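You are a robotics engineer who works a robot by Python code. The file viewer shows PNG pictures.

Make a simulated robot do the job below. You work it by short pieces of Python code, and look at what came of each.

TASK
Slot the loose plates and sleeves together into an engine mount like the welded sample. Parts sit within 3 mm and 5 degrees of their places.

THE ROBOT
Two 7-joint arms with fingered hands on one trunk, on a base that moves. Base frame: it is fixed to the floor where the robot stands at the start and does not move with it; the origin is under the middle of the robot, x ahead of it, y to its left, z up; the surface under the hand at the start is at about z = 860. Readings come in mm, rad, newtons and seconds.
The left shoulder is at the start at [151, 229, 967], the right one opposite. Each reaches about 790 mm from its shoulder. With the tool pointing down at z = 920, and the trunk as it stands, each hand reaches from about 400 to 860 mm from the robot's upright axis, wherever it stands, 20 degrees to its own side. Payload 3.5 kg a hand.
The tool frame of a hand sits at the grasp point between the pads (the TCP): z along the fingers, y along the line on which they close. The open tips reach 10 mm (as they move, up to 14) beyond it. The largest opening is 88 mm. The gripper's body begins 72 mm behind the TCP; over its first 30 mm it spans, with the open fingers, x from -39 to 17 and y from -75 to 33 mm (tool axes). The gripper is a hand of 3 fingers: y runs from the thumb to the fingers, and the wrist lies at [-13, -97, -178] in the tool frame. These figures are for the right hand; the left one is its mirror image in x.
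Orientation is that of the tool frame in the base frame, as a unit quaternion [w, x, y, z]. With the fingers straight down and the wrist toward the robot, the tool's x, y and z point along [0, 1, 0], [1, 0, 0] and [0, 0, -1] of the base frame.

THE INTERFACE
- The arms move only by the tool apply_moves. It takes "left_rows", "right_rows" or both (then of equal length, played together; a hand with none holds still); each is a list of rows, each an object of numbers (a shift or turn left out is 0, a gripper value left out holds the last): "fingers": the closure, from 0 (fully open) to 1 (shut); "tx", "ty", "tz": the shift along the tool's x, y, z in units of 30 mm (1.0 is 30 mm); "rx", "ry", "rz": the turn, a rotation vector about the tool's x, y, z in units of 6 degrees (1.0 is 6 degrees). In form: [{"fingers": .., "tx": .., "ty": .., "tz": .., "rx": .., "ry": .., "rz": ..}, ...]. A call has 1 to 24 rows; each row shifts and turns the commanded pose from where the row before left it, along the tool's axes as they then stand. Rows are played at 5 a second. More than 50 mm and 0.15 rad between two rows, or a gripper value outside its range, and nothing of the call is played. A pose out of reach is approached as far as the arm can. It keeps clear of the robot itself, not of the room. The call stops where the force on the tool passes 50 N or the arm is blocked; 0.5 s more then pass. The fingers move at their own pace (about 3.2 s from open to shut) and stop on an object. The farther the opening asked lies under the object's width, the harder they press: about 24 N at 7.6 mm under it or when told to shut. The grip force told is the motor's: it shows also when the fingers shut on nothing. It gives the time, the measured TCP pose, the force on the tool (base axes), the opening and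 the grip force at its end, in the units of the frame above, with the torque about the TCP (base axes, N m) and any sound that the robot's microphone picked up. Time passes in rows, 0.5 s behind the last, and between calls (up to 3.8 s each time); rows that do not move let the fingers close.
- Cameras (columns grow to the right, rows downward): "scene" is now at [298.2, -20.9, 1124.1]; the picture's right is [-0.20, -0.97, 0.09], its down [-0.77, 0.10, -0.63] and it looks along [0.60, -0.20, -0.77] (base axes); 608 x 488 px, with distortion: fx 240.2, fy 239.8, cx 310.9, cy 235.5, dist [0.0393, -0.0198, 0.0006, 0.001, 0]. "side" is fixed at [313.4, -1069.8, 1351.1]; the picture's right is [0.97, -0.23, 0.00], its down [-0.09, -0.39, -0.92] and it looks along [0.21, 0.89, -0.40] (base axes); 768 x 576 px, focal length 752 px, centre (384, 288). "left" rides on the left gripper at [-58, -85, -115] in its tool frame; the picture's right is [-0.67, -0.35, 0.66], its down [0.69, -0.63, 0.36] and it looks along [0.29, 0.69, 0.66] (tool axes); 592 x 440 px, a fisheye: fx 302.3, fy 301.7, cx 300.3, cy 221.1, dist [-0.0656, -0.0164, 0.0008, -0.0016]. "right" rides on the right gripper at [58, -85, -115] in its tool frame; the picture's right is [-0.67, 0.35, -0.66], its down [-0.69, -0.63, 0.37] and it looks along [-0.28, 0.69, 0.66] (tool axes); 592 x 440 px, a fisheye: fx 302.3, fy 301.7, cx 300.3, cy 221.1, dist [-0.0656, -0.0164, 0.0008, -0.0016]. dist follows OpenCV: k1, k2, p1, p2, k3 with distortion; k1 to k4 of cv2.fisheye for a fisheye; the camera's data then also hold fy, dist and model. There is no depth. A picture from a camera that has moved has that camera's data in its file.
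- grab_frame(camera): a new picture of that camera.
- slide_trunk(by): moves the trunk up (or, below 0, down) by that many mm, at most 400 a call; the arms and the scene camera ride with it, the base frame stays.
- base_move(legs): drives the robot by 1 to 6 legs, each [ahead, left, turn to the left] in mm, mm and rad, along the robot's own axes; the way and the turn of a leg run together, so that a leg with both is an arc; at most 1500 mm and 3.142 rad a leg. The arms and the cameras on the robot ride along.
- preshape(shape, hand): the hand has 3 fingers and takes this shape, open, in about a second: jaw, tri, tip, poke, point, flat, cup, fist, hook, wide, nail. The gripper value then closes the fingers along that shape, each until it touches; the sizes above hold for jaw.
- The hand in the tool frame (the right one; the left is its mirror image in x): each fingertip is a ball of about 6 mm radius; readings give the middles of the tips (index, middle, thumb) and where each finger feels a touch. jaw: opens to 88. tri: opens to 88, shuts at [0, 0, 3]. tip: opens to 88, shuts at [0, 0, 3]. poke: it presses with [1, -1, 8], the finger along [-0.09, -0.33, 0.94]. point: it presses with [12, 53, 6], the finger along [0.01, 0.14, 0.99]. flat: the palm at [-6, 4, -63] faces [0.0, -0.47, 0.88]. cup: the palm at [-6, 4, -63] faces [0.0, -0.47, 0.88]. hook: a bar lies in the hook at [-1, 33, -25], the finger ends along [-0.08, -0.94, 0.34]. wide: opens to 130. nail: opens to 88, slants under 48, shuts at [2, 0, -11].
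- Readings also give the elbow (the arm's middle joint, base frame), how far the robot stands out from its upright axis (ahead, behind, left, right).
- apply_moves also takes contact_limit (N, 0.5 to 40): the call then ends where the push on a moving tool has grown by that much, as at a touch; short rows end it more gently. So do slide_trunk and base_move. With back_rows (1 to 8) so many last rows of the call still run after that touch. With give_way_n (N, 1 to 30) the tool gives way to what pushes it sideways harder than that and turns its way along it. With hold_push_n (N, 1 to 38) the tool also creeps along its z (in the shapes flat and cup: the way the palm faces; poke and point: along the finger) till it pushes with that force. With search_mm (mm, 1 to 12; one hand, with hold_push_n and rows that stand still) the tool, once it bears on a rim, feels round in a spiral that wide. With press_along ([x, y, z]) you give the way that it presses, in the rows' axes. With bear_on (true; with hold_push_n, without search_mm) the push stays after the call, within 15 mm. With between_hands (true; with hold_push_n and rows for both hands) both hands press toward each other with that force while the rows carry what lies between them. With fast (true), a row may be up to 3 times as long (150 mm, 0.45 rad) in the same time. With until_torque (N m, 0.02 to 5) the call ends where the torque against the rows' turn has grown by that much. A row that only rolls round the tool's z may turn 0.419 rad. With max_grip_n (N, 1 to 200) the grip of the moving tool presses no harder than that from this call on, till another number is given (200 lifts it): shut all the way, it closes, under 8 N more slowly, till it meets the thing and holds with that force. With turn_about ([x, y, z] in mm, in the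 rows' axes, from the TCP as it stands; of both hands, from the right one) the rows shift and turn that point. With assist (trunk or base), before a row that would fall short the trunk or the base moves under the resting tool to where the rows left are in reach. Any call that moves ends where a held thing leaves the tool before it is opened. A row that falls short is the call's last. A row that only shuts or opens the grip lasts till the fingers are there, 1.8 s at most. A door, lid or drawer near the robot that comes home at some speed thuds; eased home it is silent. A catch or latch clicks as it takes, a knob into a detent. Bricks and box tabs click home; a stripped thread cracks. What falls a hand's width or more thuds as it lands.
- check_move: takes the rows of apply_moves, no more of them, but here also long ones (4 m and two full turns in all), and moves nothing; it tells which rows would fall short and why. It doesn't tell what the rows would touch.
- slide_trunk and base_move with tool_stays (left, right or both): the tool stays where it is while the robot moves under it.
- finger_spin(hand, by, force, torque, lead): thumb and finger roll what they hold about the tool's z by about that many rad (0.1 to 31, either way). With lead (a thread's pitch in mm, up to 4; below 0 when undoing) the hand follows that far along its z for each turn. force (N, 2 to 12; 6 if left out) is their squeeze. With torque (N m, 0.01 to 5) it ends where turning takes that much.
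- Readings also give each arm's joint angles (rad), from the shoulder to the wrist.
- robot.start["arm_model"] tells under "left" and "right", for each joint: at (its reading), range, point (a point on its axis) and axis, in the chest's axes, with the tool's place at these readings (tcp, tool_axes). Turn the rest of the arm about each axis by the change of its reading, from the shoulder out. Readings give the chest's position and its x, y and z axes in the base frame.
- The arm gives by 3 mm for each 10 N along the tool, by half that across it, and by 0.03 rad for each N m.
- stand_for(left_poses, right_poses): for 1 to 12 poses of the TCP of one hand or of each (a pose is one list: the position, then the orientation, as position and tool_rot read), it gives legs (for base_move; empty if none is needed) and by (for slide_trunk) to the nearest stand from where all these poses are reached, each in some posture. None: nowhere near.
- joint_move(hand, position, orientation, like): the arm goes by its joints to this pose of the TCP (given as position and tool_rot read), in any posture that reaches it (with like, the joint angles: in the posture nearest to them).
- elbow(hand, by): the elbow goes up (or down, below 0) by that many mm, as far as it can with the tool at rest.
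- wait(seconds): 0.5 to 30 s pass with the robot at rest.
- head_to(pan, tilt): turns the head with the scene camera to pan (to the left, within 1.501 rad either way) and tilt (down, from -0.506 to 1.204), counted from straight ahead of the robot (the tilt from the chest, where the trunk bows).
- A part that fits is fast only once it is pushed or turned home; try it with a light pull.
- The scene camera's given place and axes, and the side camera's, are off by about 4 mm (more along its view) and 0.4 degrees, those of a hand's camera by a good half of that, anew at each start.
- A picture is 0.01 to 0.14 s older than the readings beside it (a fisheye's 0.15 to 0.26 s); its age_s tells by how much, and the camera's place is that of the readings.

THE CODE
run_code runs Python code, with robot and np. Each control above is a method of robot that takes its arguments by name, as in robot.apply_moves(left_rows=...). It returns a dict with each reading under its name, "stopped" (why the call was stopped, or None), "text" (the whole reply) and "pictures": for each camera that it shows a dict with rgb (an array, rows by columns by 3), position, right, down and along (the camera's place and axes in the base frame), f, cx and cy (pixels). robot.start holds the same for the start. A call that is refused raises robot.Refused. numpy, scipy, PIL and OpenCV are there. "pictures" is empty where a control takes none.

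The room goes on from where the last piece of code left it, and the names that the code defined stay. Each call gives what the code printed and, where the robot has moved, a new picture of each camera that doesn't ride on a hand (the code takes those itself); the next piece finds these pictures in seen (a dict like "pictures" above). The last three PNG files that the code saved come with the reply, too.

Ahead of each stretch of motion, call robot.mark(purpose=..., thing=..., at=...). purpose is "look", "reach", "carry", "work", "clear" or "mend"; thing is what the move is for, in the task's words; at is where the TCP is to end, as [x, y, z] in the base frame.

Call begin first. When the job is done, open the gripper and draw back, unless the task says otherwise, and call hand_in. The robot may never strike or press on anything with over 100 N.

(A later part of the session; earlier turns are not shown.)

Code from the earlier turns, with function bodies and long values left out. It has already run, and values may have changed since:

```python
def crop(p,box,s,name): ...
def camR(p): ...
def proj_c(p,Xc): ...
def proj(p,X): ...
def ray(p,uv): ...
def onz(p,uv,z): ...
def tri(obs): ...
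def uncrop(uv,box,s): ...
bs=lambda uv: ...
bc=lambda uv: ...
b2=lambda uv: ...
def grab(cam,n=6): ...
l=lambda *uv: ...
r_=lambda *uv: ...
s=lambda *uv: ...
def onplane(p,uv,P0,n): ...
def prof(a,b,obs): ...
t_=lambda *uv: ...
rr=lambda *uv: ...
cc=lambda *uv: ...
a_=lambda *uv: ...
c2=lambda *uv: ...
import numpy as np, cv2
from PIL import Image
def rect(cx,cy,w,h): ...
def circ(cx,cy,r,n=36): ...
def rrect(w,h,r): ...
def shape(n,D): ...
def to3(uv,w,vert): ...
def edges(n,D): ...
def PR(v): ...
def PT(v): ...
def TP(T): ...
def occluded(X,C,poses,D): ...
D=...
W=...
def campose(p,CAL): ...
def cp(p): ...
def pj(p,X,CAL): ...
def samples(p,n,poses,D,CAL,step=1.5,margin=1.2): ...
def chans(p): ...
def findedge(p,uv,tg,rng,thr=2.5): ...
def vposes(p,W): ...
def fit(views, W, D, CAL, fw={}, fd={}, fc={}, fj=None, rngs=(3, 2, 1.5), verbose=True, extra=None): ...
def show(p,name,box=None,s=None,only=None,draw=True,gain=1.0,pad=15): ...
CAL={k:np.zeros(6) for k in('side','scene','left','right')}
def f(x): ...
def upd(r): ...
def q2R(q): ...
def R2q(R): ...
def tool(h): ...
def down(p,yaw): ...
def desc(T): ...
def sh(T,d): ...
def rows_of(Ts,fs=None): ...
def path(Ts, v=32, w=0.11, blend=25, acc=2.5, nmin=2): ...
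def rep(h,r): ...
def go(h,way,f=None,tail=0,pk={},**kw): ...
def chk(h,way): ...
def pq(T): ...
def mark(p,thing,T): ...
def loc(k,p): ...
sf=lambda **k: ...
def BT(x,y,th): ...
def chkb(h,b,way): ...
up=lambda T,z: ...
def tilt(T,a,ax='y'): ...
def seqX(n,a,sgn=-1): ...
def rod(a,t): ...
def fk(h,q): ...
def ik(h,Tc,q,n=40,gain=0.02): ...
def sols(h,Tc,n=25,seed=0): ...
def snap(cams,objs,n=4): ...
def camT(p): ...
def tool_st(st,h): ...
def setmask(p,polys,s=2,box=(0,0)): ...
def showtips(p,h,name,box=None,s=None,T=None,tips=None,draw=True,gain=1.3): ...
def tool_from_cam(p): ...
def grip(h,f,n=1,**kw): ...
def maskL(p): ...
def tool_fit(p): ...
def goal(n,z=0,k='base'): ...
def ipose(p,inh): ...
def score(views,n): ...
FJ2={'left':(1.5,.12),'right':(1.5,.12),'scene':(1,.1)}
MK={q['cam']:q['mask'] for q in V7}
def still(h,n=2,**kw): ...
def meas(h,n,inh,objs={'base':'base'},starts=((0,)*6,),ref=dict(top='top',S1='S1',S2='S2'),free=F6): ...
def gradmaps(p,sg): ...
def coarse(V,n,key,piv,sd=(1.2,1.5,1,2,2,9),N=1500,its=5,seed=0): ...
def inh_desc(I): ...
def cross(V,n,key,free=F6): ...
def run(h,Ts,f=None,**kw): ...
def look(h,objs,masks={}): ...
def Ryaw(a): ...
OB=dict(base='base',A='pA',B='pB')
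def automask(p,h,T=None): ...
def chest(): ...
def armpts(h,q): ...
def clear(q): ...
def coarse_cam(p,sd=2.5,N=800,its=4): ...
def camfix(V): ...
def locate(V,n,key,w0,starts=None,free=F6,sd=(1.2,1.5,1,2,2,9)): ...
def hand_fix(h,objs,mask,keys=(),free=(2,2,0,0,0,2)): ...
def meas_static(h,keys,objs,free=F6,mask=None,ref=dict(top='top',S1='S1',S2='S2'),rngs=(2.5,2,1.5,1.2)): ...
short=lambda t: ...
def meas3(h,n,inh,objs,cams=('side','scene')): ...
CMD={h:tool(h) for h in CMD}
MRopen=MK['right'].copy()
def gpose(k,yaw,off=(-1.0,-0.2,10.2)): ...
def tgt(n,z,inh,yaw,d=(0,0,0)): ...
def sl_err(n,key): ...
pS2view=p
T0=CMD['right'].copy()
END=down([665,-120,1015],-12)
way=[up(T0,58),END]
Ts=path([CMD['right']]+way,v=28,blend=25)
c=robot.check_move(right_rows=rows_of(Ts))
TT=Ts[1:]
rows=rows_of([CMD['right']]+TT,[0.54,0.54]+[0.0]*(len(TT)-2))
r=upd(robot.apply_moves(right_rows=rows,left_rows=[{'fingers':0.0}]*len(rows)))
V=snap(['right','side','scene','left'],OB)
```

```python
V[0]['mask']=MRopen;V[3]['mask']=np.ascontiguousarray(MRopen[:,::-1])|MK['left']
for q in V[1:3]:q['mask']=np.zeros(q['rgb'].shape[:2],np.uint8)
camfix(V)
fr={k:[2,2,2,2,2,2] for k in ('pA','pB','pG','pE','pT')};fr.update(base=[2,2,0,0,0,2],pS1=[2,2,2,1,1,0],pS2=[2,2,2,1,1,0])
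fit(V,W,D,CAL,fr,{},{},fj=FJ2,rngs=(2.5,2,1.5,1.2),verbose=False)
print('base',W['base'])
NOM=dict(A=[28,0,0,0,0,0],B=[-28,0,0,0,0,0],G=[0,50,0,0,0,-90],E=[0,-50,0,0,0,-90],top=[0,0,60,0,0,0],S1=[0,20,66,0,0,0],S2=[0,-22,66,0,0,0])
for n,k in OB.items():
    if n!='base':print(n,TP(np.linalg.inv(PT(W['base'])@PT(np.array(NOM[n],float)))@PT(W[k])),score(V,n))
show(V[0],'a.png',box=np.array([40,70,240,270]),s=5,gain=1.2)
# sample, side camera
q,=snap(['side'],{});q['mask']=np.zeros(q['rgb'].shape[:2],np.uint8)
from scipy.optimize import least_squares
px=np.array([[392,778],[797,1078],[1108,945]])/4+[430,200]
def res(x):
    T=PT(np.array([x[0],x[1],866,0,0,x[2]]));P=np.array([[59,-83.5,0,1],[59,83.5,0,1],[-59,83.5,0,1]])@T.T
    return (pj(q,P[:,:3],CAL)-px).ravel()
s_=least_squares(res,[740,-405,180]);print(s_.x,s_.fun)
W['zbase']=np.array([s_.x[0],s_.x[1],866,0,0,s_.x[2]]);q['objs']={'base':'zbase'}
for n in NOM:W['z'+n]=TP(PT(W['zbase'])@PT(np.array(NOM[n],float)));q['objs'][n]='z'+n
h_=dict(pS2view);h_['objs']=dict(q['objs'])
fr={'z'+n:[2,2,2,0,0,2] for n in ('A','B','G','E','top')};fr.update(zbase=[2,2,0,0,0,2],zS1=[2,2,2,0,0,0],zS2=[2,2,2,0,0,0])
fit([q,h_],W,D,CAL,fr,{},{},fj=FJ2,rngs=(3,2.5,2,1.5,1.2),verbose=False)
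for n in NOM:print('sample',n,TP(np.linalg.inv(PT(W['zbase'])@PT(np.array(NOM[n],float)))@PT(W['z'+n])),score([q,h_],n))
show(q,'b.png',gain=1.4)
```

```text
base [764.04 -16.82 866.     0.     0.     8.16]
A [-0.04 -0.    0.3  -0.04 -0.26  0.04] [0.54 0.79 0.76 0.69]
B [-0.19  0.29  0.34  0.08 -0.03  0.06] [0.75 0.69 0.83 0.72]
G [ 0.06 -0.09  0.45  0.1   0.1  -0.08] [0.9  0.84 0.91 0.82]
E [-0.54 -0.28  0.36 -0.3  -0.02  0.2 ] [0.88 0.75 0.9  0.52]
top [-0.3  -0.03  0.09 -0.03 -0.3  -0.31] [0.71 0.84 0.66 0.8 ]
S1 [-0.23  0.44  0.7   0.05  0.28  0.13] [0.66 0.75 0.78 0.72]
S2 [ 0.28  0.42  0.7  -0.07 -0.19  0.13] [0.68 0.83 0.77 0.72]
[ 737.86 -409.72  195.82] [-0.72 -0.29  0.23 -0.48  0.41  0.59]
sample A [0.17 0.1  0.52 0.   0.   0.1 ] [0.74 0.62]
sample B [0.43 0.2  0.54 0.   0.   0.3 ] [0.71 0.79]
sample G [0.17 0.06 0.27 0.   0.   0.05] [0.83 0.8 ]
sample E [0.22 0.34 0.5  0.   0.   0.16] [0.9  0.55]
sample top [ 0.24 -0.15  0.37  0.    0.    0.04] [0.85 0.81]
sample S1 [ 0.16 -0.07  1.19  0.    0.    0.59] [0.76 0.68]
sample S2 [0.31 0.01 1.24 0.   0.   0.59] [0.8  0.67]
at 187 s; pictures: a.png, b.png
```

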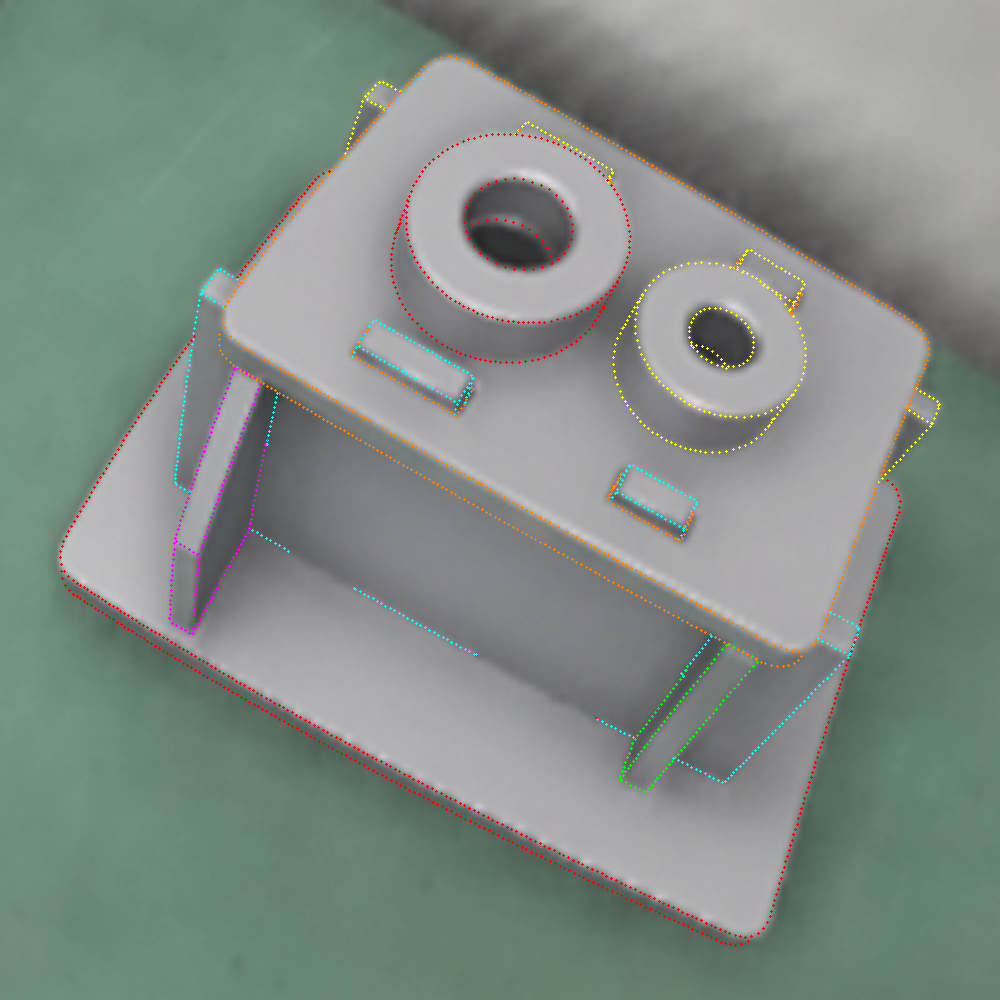

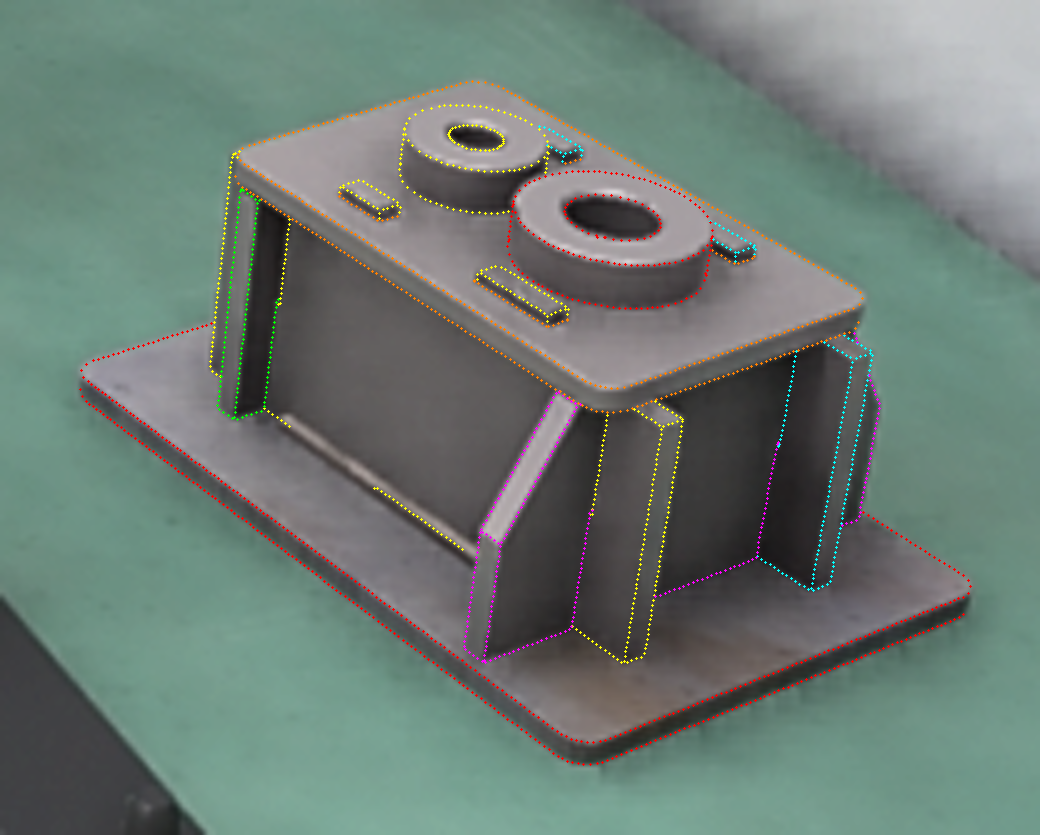

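Request:
hand_in()

```text
Handed in.
```

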